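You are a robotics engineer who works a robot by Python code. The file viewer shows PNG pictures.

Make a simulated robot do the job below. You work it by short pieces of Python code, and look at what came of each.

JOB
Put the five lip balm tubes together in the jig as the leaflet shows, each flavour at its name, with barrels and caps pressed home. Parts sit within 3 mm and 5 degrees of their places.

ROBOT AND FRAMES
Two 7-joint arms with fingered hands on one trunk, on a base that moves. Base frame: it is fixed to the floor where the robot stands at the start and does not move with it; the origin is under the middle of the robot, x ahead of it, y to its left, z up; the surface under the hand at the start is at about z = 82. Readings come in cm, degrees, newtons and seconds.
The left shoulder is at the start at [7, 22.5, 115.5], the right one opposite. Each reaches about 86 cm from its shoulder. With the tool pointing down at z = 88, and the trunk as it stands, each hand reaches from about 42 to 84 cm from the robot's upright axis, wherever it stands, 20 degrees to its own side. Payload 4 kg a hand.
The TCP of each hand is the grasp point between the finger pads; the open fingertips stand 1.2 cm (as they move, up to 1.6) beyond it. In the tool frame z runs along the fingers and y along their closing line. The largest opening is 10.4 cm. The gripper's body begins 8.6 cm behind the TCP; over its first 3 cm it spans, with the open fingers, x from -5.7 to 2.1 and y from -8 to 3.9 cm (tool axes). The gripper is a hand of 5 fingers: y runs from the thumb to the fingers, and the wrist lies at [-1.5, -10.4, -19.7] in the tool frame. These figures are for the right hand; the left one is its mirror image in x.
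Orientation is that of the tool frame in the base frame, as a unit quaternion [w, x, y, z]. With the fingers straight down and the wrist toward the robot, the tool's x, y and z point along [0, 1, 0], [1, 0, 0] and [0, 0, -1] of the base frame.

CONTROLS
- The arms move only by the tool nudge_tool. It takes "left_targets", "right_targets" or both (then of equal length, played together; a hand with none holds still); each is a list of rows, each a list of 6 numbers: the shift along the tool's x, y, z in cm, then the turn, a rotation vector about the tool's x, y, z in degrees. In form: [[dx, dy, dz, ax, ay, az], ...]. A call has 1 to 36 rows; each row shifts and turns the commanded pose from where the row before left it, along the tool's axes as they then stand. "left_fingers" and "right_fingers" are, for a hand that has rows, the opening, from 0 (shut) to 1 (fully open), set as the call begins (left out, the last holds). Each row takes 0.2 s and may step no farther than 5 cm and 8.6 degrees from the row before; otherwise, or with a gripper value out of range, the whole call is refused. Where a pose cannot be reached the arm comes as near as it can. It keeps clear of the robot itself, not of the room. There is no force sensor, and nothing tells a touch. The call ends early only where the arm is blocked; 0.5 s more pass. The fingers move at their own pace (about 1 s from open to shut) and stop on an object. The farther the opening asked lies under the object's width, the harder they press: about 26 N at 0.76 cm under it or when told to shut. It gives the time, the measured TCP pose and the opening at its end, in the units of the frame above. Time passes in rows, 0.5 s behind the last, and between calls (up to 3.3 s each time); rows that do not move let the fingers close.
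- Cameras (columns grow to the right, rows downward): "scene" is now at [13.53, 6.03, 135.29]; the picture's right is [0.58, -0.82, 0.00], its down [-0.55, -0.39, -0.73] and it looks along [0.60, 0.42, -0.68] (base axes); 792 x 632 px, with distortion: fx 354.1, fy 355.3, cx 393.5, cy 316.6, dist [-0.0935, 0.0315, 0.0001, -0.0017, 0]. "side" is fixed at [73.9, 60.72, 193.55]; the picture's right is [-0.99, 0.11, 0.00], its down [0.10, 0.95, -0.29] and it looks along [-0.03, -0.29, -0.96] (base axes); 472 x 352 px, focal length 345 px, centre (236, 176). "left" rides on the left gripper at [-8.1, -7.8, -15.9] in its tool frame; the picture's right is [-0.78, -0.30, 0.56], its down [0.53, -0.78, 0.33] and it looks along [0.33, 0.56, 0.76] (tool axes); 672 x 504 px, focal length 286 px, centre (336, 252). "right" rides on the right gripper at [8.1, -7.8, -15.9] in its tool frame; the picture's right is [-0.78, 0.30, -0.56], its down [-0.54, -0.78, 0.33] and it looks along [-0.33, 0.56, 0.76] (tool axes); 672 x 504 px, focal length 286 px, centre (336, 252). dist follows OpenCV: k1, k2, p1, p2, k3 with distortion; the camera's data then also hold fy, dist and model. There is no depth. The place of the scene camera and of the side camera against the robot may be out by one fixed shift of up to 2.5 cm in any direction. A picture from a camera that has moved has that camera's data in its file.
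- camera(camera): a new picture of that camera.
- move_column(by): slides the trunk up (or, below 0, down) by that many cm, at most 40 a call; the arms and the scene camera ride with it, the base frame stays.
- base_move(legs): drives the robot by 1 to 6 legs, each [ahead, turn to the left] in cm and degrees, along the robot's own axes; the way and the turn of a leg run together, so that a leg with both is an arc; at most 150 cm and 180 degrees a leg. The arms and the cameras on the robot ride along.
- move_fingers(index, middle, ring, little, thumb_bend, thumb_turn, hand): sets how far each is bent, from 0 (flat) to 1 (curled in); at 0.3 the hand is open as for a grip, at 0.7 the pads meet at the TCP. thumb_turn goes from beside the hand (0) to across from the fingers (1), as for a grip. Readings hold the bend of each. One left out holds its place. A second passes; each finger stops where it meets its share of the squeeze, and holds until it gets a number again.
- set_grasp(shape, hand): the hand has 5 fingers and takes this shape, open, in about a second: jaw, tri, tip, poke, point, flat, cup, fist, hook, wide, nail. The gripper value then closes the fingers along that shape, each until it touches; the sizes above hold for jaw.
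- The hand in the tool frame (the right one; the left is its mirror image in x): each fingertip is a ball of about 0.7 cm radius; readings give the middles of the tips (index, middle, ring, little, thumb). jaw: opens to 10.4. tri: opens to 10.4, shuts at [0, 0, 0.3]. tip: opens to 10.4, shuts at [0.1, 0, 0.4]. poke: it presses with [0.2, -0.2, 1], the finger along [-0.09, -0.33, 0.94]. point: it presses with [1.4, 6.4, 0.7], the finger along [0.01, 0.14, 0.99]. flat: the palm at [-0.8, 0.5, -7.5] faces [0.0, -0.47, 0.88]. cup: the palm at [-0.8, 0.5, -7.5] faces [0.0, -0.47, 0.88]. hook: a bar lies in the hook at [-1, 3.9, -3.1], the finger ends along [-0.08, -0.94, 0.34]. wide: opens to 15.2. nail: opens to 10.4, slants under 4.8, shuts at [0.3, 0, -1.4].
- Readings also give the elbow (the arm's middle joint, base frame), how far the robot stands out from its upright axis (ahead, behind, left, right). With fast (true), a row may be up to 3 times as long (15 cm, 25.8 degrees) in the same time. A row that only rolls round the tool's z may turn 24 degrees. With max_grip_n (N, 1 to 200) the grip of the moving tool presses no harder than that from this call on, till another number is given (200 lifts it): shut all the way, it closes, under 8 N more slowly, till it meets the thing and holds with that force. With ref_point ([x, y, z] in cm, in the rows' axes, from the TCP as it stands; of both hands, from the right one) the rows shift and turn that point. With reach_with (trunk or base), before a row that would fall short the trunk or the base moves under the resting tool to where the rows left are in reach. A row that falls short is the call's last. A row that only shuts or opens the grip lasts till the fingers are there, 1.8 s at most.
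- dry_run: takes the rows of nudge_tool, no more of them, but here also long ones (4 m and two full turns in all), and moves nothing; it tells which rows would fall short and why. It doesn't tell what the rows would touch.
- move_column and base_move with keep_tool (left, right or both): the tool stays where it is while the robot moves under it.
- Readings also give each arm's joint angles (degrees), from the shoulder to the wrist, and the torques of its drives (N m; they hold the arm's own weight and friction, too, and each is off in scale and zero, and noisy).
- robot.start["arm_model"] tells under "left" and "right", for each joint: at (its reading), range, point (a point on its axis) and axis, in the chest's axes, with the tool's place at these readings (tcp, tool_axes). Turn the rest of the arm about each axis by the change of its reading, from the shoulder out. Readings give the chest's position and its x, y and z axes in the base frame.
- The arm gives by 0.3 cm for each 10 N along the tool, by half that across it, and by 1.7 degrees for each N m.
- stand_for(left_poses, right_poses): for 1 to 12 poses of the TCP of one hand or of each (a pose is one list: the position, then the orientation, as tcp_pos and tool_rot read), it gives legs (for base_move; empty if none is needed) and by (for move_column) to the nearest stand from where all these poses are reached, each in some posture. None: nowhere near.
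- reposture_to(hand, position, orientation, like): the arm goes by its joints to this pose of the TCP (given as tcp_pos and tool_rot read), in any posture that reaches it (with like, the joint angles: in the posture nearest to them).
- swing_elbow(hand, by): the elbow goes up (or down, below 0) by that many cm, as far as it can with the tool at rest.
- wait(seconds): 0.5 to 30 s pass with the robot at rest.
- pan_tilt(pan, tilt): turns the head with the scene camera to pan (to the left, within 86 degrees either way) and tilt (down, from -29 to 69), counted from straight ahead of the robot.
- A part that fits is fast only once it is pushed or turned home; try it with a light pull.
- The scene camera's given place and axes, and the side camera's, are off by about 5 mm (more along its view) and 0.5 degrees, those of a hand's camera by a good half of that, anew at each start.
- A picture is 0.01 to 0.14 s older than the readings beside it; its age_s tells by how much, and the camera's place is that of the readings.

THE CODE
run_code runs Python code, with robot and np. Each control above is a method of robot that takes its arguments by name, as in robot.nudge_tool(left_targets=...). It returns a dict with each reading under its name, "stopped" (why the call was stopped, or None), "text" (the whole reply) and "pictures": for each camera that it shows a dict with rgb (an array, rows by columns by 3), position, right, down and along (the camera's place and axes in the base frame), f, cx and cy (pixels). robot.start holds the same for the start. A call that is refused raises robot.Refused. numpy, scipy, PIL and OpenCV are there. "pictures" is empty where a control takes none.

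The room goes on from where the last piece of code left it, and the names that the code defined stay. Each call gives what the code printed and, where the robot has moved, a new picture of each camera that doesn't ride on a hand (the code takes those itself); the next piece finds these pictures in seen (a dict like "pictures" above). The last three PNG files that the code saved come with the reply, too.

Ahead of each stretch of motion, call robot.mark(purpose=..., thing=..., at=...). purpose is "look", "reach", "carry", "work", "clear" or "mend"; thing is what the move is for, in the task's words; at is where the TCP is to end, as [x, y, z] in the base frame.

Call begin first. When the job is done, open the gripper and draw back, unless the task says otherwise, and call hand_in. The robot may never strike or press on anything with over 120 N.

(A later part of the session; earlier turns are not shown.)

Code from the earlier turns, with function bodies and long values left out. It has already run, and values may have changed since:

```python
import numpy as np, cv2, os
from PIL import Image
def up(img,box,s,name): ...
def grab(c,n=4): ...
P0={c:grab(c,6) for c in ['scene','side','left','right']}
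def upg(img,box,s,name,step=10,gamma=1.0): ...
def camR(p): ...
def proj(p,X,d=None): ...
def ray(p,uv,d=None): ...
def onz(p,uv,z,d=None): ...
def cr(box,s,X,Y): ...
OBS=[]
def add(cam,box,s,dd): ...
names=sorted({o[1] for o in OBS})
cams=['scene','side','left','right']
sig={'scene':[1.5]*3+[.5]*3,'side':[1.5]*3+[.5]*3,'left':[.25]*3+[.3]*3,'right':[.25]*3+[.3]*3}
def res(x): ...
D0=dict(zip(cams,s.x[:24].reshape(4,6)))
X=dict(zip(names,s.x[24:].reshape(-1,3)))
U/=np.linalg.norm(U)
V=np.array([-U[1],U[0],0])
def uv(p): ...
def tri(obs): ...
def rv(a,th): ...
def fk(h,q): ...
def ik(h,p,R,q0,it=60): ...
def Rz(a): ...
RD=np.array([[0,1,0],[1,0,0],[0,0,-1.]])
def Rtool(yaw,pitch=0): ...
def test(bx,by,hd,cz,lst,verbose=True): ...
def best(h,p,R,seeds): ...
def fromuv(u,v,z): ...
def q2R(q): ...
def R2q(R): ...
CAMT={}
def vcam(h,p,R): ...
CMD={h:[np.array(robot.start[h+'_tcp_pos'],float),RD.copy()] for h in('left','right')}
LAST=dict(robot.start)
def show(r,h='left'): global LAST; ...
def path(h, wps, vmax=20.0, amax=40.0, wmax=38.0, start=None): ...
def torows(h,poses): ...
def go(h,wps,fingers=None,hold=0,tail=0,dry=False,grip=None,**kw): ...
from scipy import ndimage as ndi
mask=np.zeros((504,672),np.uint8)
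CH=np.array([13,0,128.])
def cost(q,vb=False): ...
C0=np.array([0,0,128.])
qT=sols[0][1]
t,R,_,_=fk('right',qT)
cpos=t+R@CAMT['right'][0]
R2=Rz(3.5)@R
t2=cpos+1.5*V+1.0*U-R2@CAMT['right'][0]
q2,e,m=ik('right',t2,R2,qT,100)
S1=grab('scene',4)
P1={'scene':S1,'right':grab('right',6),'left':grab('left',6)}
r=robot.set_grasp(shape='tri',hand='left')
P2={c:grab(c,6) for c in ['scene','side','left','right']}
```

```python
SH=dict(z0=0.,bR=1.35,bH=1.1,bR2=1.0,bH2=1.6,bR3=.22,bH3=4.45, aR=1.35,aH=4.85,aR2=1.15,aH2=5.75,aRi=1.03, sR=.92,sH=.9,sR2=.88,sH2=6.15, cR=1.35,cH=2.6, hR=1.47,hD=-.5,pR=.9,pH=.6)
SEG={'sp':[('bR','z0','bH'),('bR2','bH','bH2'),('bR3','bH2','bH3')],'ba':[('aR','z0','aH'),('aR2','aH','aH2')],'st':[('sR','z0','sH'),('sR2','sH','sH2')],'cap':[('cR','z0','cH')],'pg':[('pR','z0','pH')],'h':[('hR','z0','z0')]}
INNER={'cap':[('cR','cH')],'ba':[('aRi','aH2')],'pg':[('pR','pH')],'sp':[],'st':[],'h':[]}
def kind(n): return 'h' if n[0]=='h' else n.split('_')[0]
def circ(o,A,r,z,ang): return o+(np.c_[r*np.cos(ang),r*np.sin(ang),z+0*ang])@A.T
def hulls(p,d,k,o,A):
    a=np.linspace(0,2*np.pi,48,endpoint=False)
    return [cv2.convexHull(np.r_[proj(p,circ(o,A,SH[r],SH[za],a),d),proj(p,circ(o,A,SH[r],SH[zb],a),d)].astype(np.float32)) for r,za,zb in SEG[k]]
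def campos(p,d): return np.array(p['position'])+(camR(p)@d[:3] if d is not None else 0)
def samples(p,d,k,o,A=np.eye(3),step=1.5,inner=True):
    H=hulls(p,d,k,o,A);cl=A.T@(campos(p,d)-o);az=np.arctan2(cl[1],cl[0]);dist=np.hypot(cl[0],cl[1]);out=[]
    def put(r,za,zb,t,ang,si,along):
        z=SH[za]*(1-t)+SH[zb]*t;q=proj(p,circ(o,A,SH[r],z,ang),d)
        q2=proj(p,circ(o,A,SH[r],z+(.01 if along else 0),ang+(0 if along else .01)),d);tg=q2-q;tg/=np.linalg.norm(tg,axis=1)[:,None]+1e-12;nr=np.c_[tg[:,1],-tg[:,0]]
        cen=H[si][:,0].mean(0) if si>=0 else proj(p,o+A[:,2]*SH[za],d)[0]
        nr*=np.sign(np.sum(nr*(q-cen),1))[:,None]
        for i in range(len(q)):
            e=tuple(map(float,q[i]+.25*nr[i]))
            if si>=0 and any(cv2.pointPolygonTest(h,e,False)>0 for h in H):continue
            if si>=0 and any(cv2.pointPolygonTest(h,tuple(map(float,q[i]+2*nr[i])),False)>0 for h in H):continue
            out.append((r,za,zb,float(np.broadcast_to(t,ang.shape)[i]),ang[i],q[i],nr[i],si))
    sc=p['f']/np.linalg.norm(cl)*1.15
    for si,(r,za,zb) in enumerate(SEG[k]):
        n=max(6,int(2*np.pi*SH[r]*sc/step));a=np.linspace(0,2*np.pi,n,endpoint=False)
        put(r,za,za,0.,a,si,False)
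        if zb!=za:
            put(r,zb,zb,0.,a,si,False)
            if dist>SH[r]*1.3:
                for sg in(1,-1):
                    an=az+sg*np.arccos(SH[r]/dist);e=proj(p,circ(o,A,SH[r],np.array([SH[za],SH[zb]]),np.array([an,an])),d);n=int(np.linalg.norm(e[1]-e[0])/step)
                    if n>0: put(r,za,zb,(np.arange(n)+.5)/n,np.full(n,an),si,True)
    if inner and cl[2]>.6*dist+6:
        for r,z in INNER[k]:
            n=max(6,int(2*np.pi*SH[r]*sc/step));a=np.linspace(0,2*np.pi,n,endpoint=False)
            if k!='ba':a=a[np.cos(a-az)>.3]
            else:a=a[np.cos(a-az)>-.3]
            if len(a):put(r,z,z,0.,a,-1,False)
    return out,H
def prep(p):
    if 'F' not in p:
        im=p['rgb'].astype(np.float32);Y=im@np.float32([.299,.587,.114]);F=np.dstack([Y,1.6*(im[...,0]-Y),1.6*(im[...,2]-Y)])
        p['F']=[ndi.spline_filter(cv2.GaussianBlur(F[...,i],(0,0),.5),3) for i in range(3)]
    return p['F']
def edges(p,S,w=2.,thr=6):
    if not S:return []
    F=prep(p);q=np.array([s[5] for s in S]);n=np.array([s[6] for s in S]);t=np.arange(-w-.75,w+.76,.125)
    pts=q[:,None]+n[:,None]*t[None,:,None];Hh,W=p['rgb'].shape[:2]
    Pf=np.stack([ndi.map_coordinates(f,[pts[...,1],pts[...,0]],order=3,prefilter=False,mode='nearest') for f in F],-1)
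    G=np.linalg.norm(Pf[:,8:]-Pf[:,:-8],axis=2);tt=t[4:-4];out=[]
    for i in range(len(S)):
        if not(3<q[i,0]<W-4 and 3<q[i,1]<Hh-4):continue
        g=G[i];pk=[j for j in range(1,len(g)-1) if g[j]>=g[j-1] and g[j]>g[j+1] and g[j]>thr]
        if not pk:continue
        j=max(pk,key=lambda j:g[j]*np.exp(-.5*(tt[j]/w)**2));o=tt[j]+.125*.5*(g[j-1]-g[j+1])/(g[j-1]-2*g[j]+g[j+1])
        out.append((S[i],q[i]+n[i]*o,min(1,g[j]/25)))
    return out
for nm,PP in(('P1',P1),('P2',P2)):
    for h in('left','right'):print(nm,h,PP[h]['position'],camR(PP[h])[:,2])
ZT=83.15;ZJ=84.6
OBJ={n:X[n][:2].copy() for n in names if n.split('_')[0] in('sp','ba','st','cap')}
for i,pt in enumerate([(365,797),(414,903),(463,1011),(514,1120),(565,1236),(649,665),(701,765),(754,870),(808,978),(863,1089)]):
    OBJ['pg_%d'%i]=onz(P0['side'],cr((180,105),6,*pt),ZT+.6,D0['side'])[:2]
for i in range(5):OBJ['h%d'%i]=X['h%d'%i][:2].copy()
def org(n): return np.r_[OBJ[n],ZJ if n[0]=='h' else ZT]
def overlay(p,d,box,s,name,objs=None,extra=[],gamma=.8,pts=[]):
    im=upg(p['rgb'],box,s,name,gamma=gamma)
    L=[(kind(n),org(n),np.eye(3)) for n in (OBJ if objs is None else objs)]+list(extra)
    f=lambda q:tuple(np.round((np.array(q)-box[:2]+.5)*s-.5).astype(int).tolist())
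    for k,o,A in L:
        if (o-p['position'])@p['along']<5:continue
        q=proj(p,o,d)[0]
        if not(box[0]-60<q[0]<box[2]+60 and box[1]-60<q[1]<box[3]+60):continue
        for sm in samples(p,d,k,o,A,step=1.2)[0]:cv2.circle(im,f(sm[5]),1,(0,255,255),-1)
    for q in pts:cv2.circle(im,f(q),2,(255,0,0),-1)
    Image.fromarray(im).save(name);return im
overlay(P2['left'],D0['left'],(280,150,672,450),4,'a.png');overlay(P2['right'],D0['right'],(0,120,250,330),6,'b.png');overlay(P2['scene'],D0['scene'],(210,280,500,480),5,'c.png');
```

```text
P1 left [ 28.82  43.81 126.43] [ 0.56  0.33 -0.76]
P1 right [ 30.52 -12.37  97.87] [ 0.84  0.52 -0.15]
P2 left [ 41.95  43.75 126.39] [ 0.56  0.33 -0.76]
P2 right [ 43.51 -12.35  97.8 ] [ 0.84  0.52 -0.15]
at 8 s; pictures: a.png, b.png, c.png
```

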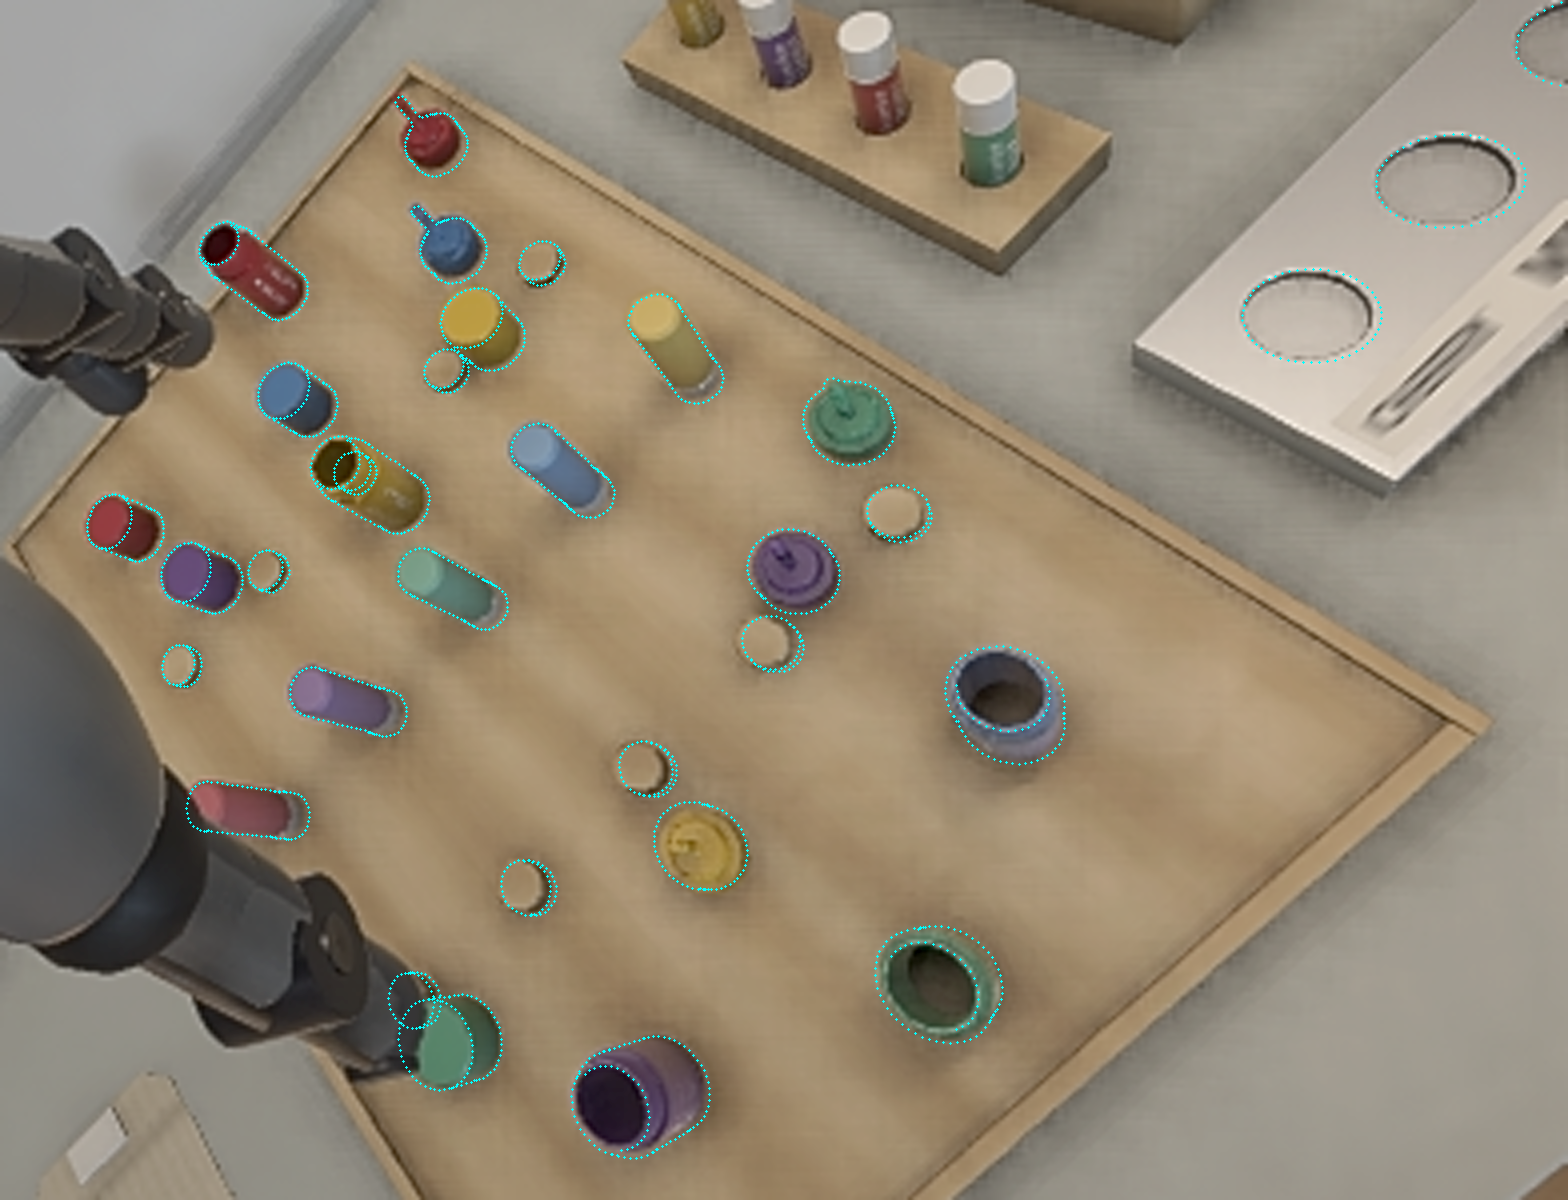

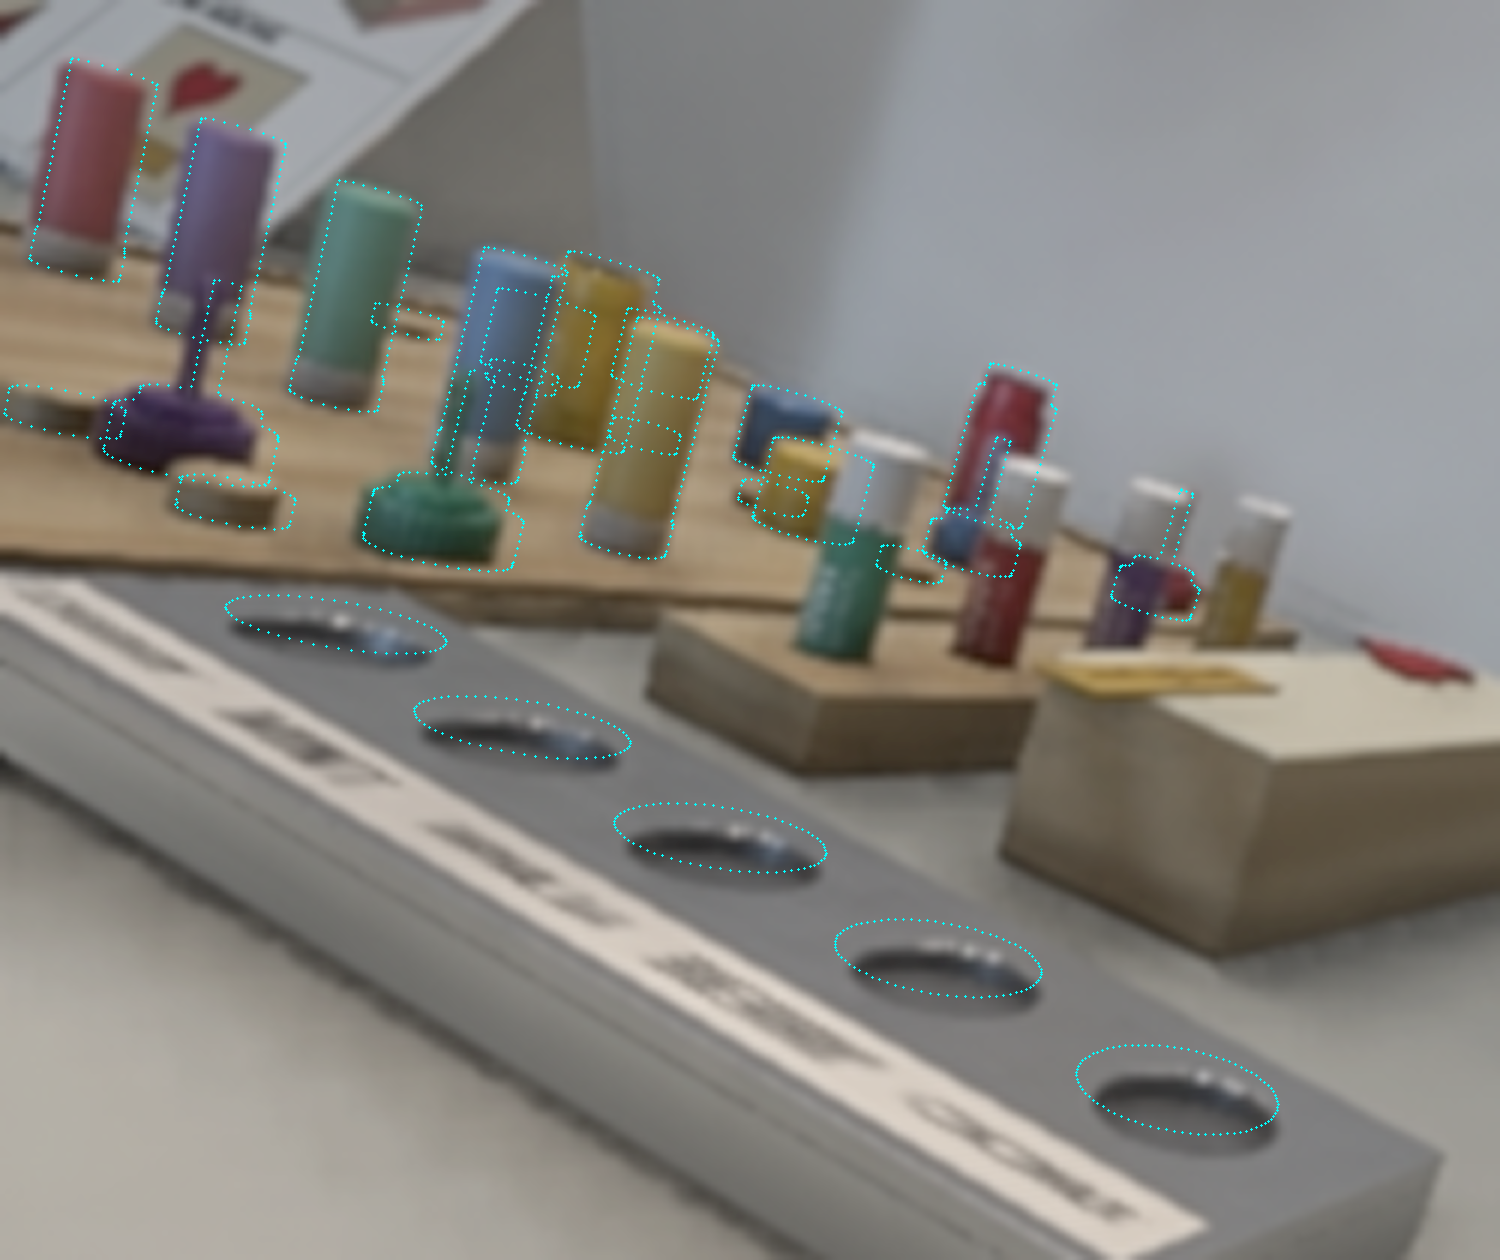

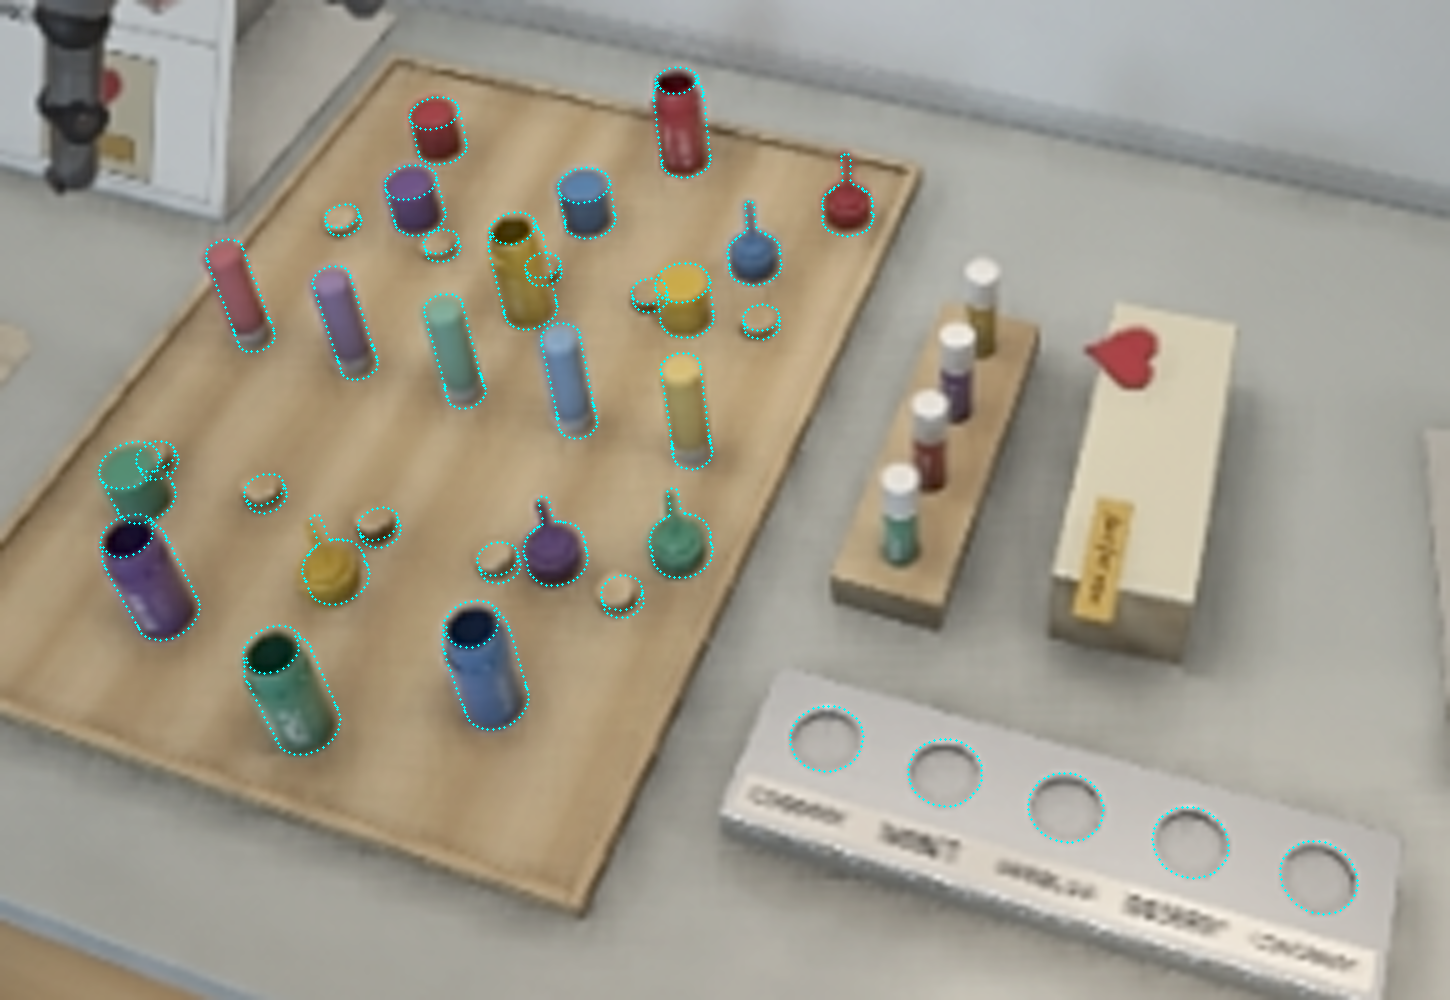

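```python
VW={}
for i,PP in enumerate((P0,P1,P2)):
    for c,p in PP.items():
        if (c=='left' and i==1) or (c=='side' and i>0):continue
        p['cam']=c;VW['%s%d'%(c,i)]=p
mL=np.zeros((504,672),np.uint8)
cv2.fillPoly(mL,[(np.array([(0,630),(110,640),(320,460),(470,380),(620,410),(675,450),(670,490),(620,520),(590,530),(560,560),(640,640),(660,700),(740,735),(785,800),(780,845),(720,845),(660,825),(580,790),(440,740),(290,960),(290,1008),(0,1008)])/2).astype(np.int32)],1)
for k,p in VW.items():
    m=np.zeros(p['rgb'].shape[:2],np.uint8)
    if p['cam']=='left':m=mL.copy()
    if p['cam']=='right':m=cv2.dilate(mask,np.ones((9,9)))
    p['mask']=m
VW['right2']['mask'][150:238,131:260]=1;VW['right1']['mask'][200:250,213:330]=1
PTS=[(c+'0',n,q) for c,n,q in OBS if n[0] in'bjtl' and n[:2]!='ba']
for n,q in dict(j_fr=(1444,1157),b_nr=(1275,762)).items():PTS.append(('right2',n,cr((0,120),6,*q)))
for n,q in dict(b_fr=(536,484),j_nr=(372,676)).items():PTS.append(('right2',n,cr((0,0),2,*q)))
for n,q in dict(j_fr=(1270,811),b_nr=(1131,617),b_fr=(1249,593),t_nr=(285,510),j_nl=(534,533)).items():PTS.append(('right1',n,cr((0,100),4,*q)))
for n,q in dict(t_nr=(1493,721),t_fr=(411,63),j_fl=(1133,346),j_nl=(1395,481)).items():PTS.append(('left2',n,cr((280,150),4,*q)))
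for n,q in dict(b_fl=(936,223),b_fr=(986,162),b_nr=(1222,200),b_nl=(1156,279),l_c=(1076,106)).items():PTS.append(('left2',n,cr((0,0),2,*q)))
for n,q in dict(t_nr=(587,912),t_fr=(923,163),t_fl=(393,58),b_fl=(1116,304),b_fr=(1236,324),b_nr=(1196,601),b_nl=(1056,573)).items():PTS.append(('scene2',n,cr((210,280),5,*q)))
PX={n:X[n].copy() for n in {p[1] for p in PTS}}
MT={c:D0[c].copy() for c in cams};DV={k:np.zeros(6) for k in VW}
def dof(k): return MT[VW[k]['cam']]+DV[k]
SH0=dict(SH);GONE={}
def collect(k,w):
    p=VW[k];d=dof(k);c=campos(p,d);L=[]
    for n in OBJ:
        if n in p.get('gone',()):continue
        o=org(n)
        if (o-c)@p['along']<5:continue
        q=proj(p,o,d)[0]
        if not(-10<q[0]<p['rgb'].shape[1]+10 and -10<q[1]<p['rgb'].shape[0]+10):continue
        S,H=samples(p,d,kind(n),o,step=1.8);L.append((np.hypot(*(o-c)[:2]),n,S,H))
    L.sort(key=lambda a:a[0]);occ=p['mask'].copy();E=[]
    for _,n,S,H in L:
        S=[s for s in S if 0<=s[5][0]<occ.shape[1]-1 and 0<=s[5][1]<occ.shape[0]-1 and not occ[int(s[5][1]+.5),int(s[5][0]+.5)]]
        if n[0]=='h':
            if p['cam']=='side':S=[]
        E+=[(n,)+e for e in edges(p,S,w)]
        if n[0]!='h':
            for h in H:cv2.fillPoly(occ,[np.round(h).astype(np.int32)],1);cv2.polylines(occ,[np.round(h).astype(np.int32)],True,1,3)
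    return E
import time
def BA(w,iters=2,fixsh=False):
    global ZT,ZJ
    on=list(OBJ);sn=list(SH);pn=list(PX);vn=list(VW);data={}
    for k in vn:
        E=collect(k,w)
        if E:data[k]=dict(o=np.array([on.index(e[0]) for e in E]),h=np.array([e[0][0]=='h' for e in E]),r=np.array([sn.index(e[1][0]) for e in E]),za=np.array([sn.index(e[1][1]) for e in E]),zb=np.array([sn.index(e[1][2]) for e in E]),t=np.array([e[1][3] for e in E]),a=np.array([e[1][4] for e in E]),n=np.array([e[1][6] for e in E]),q=np.array([e[2] for e in E]),w=np.array([e[3]*(.4 if e[0][0] in'hp' else 1) for e in E]))
    sz=[2*len(on),len(sn),3*len(pn),24,6*len(vn),2];ix=np.cumsum([0]+sz)
    x0=np.r_[np.ravel([OBJ[n] for n in on]),[SH[n] for n in sn],np.ravel([PX[n] for n in pn]),np.ravel([MT[c] for c in cams]),np.ravel([DV[k] for k in vn]),ZT,ZJ]
    def un(x): return x[:ix[1]].reshape(-1,2),x[ix[1]:ix[2]],x[ix[2]:ix[3]].reshape(-1,3),x[ix[3]:ix[4]].reshape(4,6),x[ix[4]:ix[5]].reshape(-1,6),x[-2:]
    def f(x,parts=False):
        O,S,Q,M,Dv,Z=un(x);r=[];rr={}
        for i,k in enumerate(vn):
            d=M[cams.index(VW[k]['cam'])]+Dv[i]
            if k in data:
                a=data[k];Y=np.c_[O[a['o']]+S[a['r']][:,None]*np.c_[np.cos(a['a']),np.sin(a['a'])],np.where(a['h'],Z[1],Z[0])+S[a['za']]*(1-a['t'])+S[a['zb']]*a['t']]
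                e=np.sum((proj(VW[k],Y,d)-a['q'])*a['n'],1);rr[k]=e;r.append(e*a['w']/.35)
            pp=[p for p in PTS if p[0]==k]
            if pp:r.append(((proj(VW[k],Q[[pn.index(p[1]) for p in pp]],d)-[p[2] for p in pp])/.4).ravel())
        nrob=sum(map(len,r));K=3.
        r+=[K*(M/np.array([sig[c] for c in cams])).ravel(),K*(Dv/([.08]*3+[.08]*3)).ravel(),(S-[SH0[n] for n in sn])/np.array([1e-4 if n=='z0' or fixsh else .1 for n in sn]),(O-x0[:ix[1]].reshape(-1,2)).ravel(),(Q-x0[ix[2]:ix[3]].reshape(-1,3)).ravel()]
        H=O[[on.index('h%d'%i) for i in range(5)]];r.append(((H[2:]-2*H[1:-1]+H[:-2])/.003).ravel())
        return rr if parts else (np.concatenate(r),nrob)
    x=x0.copy()
    for it in range(iters):
        r,nr=f(x);J=np.array([(f(x+1e-4*np.eye(len(x))[j])[0]-r)/1e-4 for j in range(len(x))]).T;dx=np.zeros(len(x))
        for _ in range(6):
            W=np.ones(len(r));W[:nr]=1/(1+((r+J@dx)[:nr]/1.5)**2);dx=-np.linalg.solve((J.T*W)@J,(J.T*W)@r)
        x=x+dx
    O,S,Q,M,Dv,Z=un(x);OBJ.update(zip(on,O));SH.update(zip(sn,S));SH['z0']=0.;PX.update(zip(pn,Q));MT.update(zip(cams,M));DV.update(zip(vn,Dv));ZT,ZJ=Z
    return {k:(len(e),round(float(np.median(np.abs(e))),2)) for k,e in f(x,True).items()}
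t0=time.time()
for w in(2.5,2,1.5,1.2):print(BA(w,1),time.time()-t0)
print({k:round(float(v),2) for k,v in SH.items()},ZT,ZJ);print(MT);print(DV)
overlay(P2['left'],dof('left2'),(280,150,672,450),4,'a.png');overlay(P2['right'],dof('right2'),(0,120,250,330),6,'b.png');overlay(P1['right'],dof('right1'),(0,120,330,330),5,'c.png');
```

```text
{'scene0': (1095, 0.14), 'side0': (716, 0.24), 'left0': (1256, 0.17), 'right0': (137, 0.31), 'scene1': (1029, 0.13), 'right1': (795, 0.36), 'scene2': (1121, 0.15), 'left2': (1346, 0.19), 'right2': (517, 0.38)} 1.607135534286499
{'scene0': (1074, 0.13), 'side0': (651, 0.22), 'left0': (1226, 0.15), 'right0': (131, 0.41), 'scene1': (993, 0.13), 'right1': (813, 0.31), 'scene2': (1073, 0.15), 'left2': (1285, 0.16), 'right2': (634, 0.32)} 2.826432704925537
{'scene0': (1088, 0.13), 'side0': (646, 0.22), 'left0': (1222, 0.15), 'right0': (131, 0.49), 'scene1': (989, 0.13), 'right1': (798, 0.27), 'scene2': (1070, 0.15), 'left2': (1284, 0.17), 'right2': (657, 0.33)} 4.006273031234741
{'scene0': (1090, 0.13), 'side0': (645, 0.21), 'left0': (1224, 0.14), 'right0': (131, 0.49), 'scene1': (986, 0.13), 'right1': (784, 0.26), 'scene2': (1066, 0.15), 'left2': (1282, 0.16), 'right2': (648, 0.32)} 5.152843713760376
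{'z0': 0.0, 'bR': 1.25, 'bH': 1.24, 'bR2': 0.96, 'bH2': 1.61, 'bR3': 0.23, 'bH3': 4.38, 'aR': 1.28, 'aH': 4.4, 'aR2': 1.01, 'aH2': 5.58, 'aRi': 0.97, 'sR': 0.88, 'sH': 1.24, 'sR2': 0.9, 'sH2': 6.02, 'cR': 1.27, 'cH': 2.54, 'hR': 1.39, 'hD': -0.5, 'pR': 0.81, 'pH': 0.65} 83.16126306257293 84.29304203965606
{'scene': array([ 0.58, -0.14, -2.24, -0.26, -0.29, -0.19]), 'side': array([ 0.09, -1.35, -2.07,  0.15,  0.16,  0.12]), 'left': array([ 0.01, -0.19,  0.07, -0.13, -0.18,  0.11]), 'right': array([-0.23,  0.09,  0.24,  0.06,  0.15, -0.1 ])}
{'scene0': array([-0.01,  0.01,  0.  , -0.02, -0.01, -0.01]), 'side0': array([ 0.  , -0.  , -0.01,  0.  ,  0.  ,  0.  ]), 'left0': array([ 0.03, -0.02,  0.03, -0.01, -0.  , -0.04]), 'right0': array([ 0.02,  0.02,  0.01,  0.  ,  0.02, -0.02]), 'scene1': array([-0.  ,  0.  , -0.02, -0.  , -0.01,  0.  ]), 'right1': array([-0.05, -0.01, -0.02,  0.  , -0.03,  0.  ]), 'scene2': array([ 0.01, -0.02,  0.01,  0.01,  0.01,  0.  ]), 'left2': array([-0.03,  0.  , -0.02,  0.  , -0.01,  0.05]), 'right2': array([ 0.  , -0.  ,  0.04, -0.  ,  0.02,  0.  ])}
at 8 s; pictures: a.png, b.png, c.png
```

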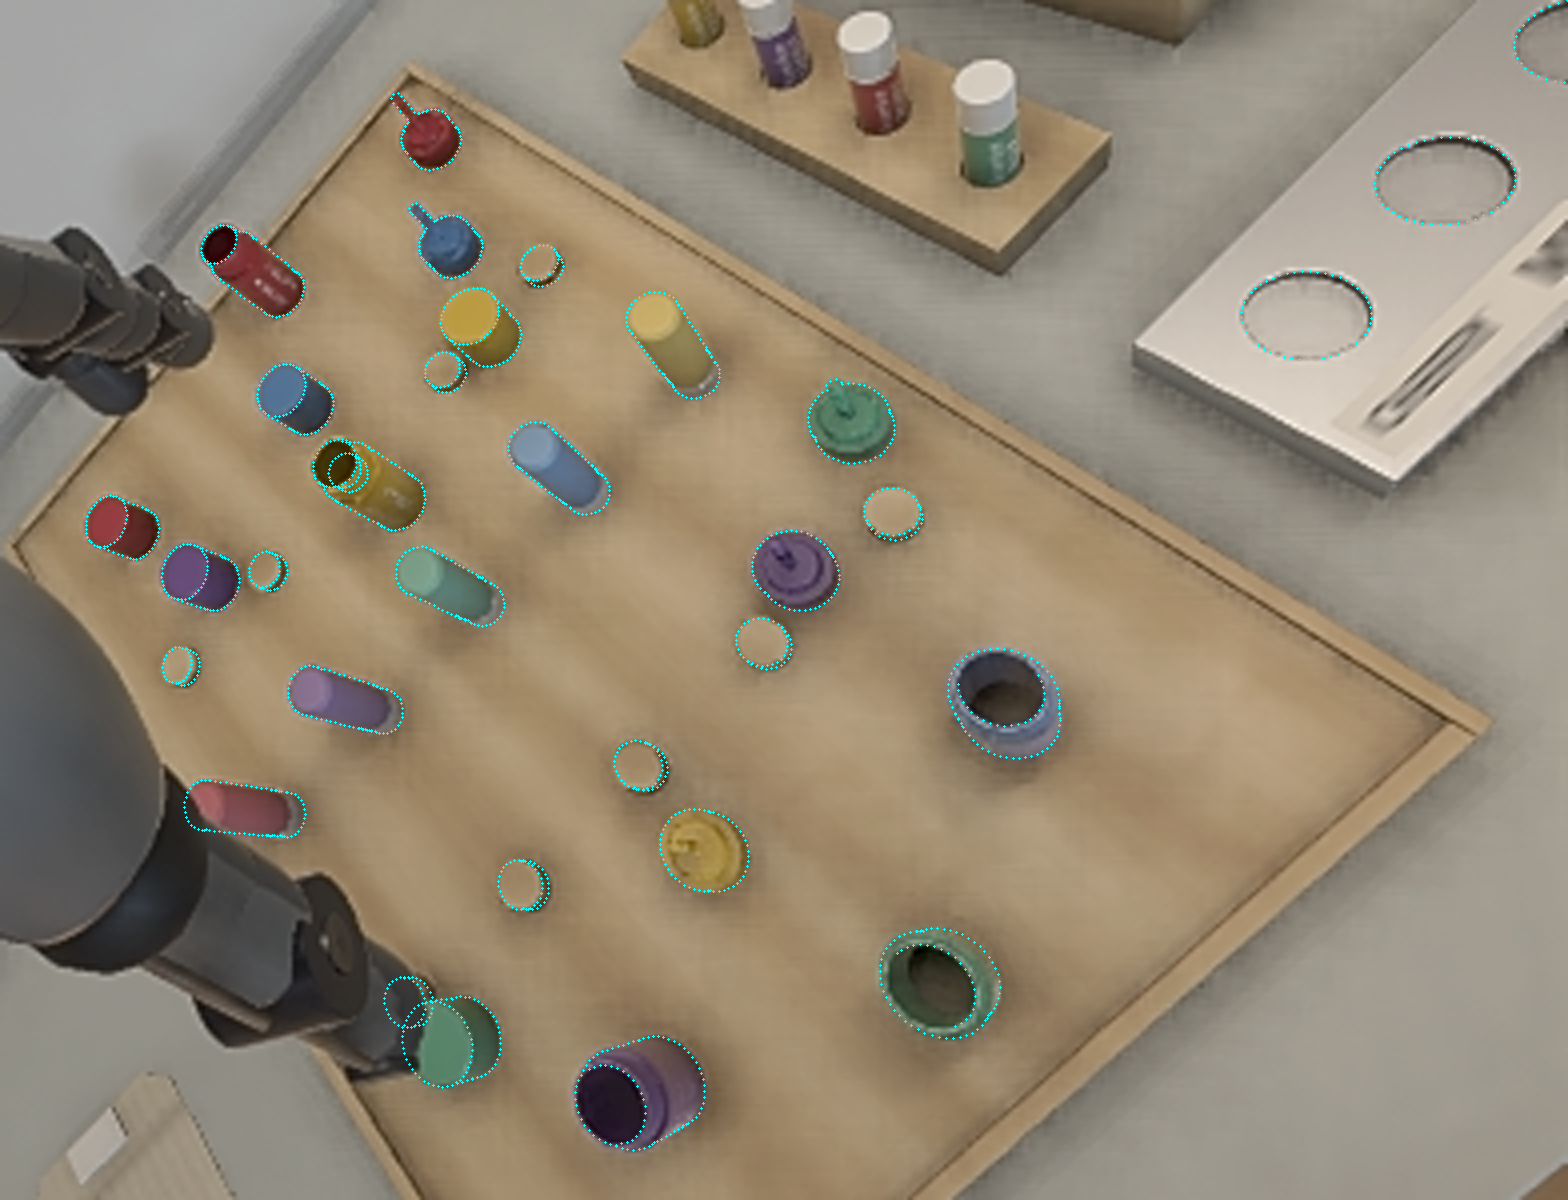

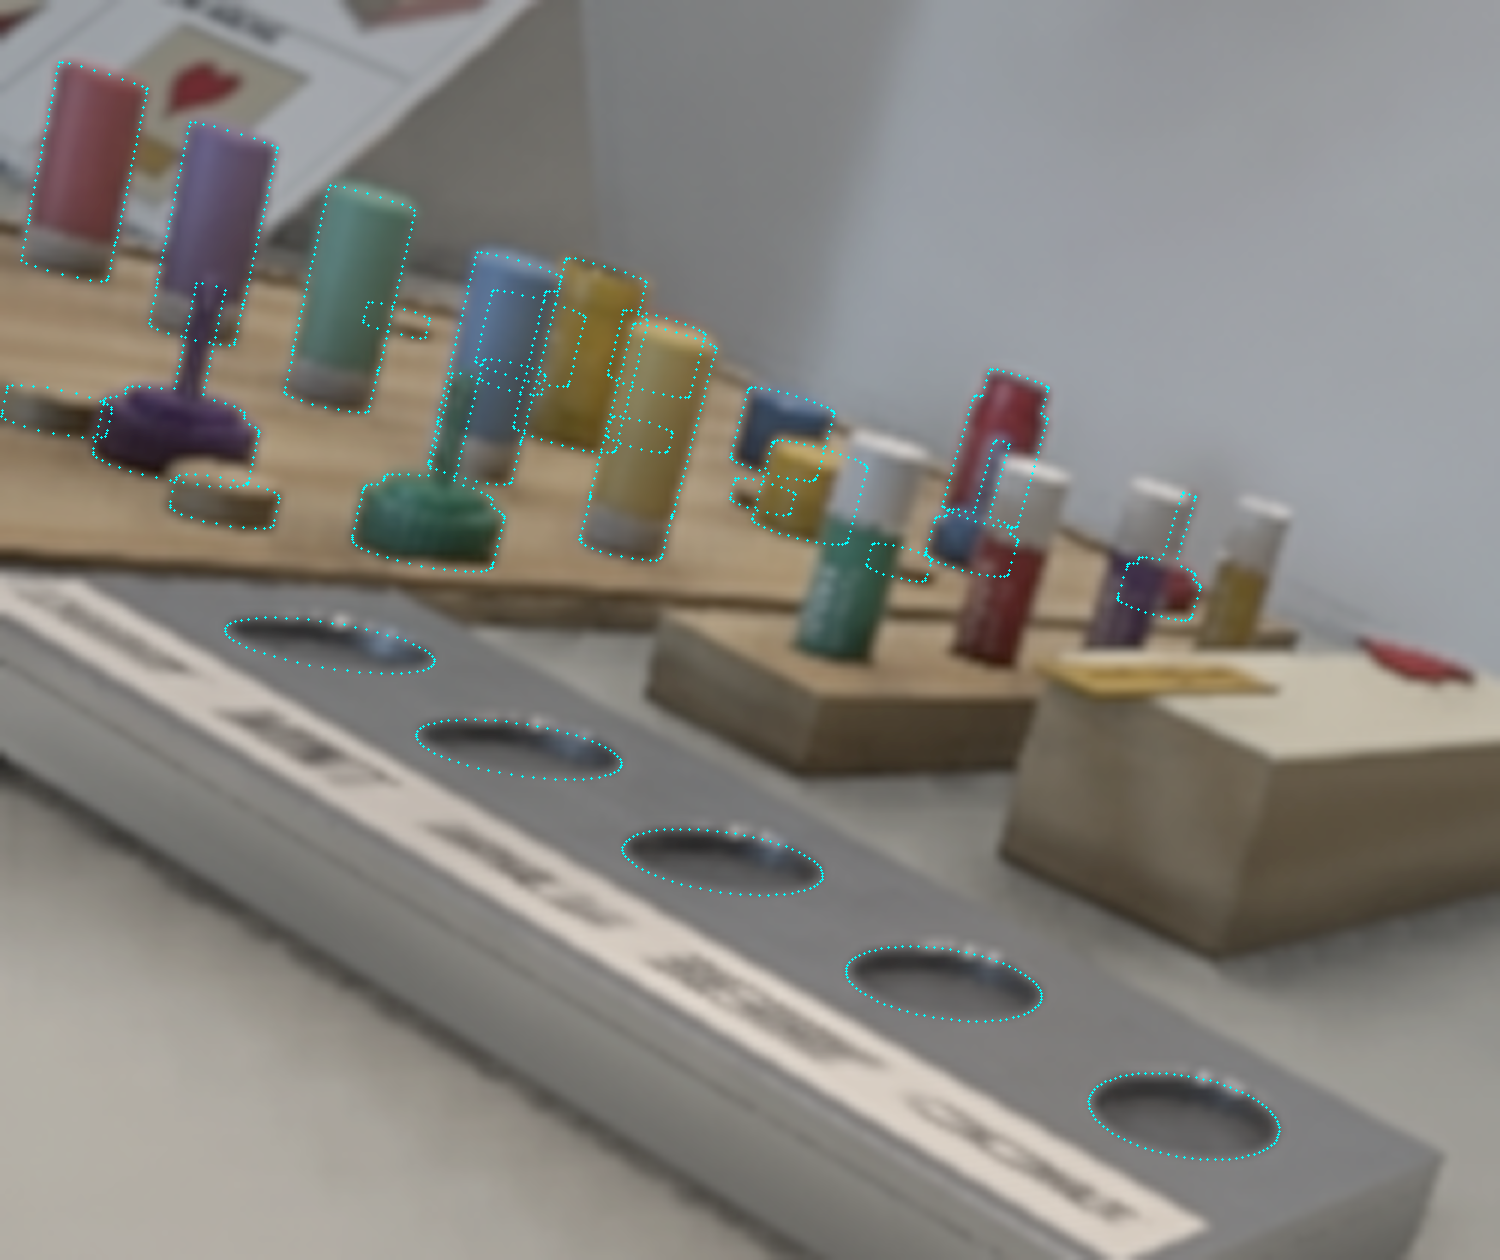

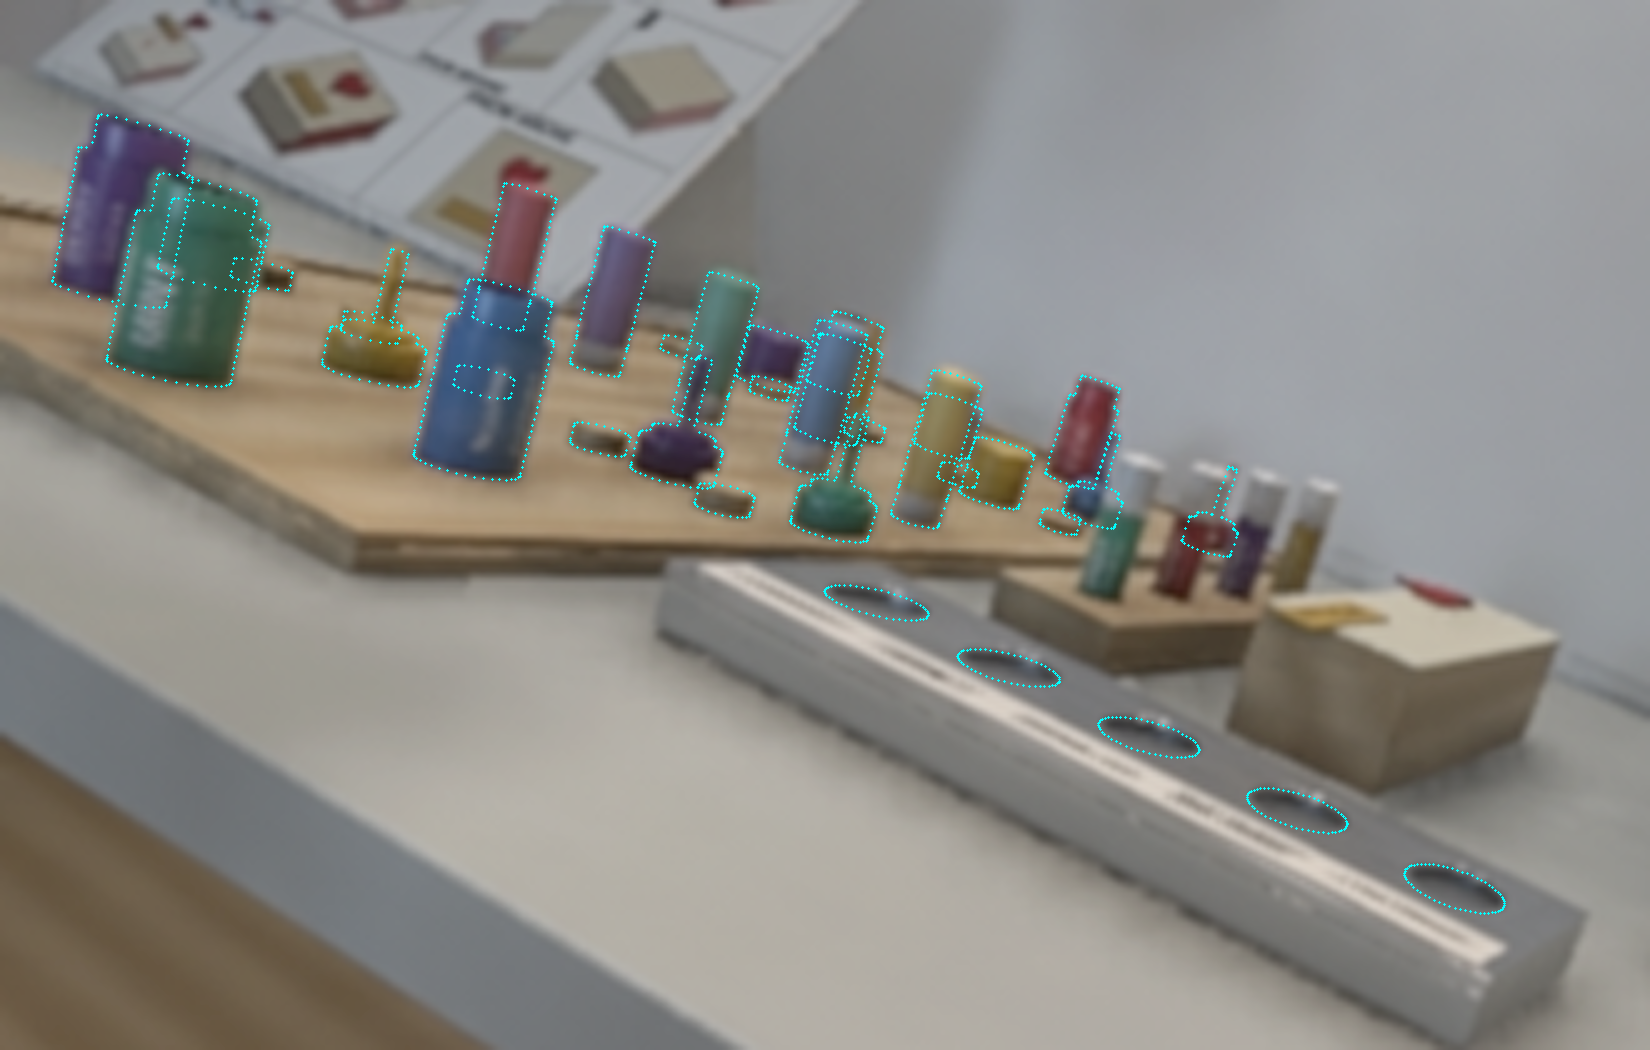

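```python
print({n:np.round(uv(PX[n]),2).tolist() for n in PX})
print({n:np.round(uv(org(n))[:2],2).tolist() for n in OBJ})
pt=np.array(LAST['left_tcp_pos']);Rt=RD
box=(170,200,310,340);s=9
im=upg(P2['scene']['rgb'],box,s,'a.png',gamma=.6)
f=lambda q:tuple(np.round((np.array(q)-box[:2]+.5)*s-.5).astype(int).tolist())
for y in range(-10,9,2):
    for z in range(-12,3,2):
        q=proj(P2['scene'],pt+Rt@[0,y,z],dof('scene2'))[0];cv2.circle(im,f(q),4 if y==0 or z==0 else 2,(255,255,0),-1)
for tp in LAST['left_fingertips']:cv2.circle(im,f(proj(P2['scene'],pt+Rt@tp,dof('scene2'))[0]),5,(255,0,0),-1)
Image.fromarray(im).save('a.png')
box=(200,170,420,440);s=5
im=upg(P2['left']['rgb'],box,s,'b.png',gamma=.55)
for tp in LAST['left_fingertips']:
    q=proj(P2['left'],pt+Rt@tp,dof('left2'))[0];cv2.circle(im,f(q),4,(255,0,0),-1);cv2.circle(im,f(q),int(.7*286/np.linalg.norm(pt+Rt@tp-P2['left']['position'])*s),(255,0,0),1)
Image.fromarray(im).save('b.png')
```

```text
{'b_fl': [84.41, 4.97, 87.1], 'b_nr': [68.88, -1.88, 87.06], 't_nl': [50.48, 50.94, 83.61], 'j_fl': [62.41, 14.22, 84.26], 'b_nl': [68.45, 4.01, 87.14], 'j_fr': [62.57, -11.91, 84.26], 'b_fr': [84.7, -0.85, 87.12], 't_fr': [94.88, 18.2, 83.29], 't_nr': [50.57, 18.02, 83.33], 't_fl': [94.47, 51.13, 83.38], 'l_c': [85.09, -10.68, 82.43], 'j_nl': [55.51, 14.11, 84.19], 'j_nr': [55.59, -11.92, 84.02]}
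{'ba_b': [57.81, 25.37], 'ba_g': [54.16, 32.42], 'ba_p': [57.05, 41.27], 'ba_r': [91.52, 31.0], 'ba_y': [78.65, 34.19], 'cap_b': [85.53, 34.09], 'cap_g': [61.96, 45.91], 'cap_p': [82.89, 43.01], 'cap_r': [88.37, 44.66], 'cap_y': [80.58, 26.27], 'sp_b': [85.09, 24.27], 'sp_g': [67.05, 20.88], 'sp_p': [64.96, 26.0], 'sp_r': [90.12, 20.84], 'sp_y': [60.84, 34.98], 'st_b': [72.63, 28.61], 'st_g': [72.61, 34.64], 'st_p': [72.59, 40.67], 'st_r': [72.58, 46.71], 'st_y': [72.65, 22.57], 'pg_0': [80.99, 22.57], 'pg_1': [81.02, 28.67], 'pg_2': [81.33, 34.83], 'pg_3': [81.01, 40.58], 'pg_4': [81.09, 46.68], 'pg_5': [64.11, 22.51], 'pg_6': [64.11, 28.57], 'pg_7': [64.14, 34.57], 'pg_8': [64.1, 40.63], 'pg_9': [64.06, 46.84], 'h0': [59.81, 11.21], 'h1': [59.82, 6.18], 'h2': [59.84, 1.14], 'h3': [59.85, -3.89], 'h4': [59.87, -8.92]}
at 8 s; pictures: a.png, b.png
```

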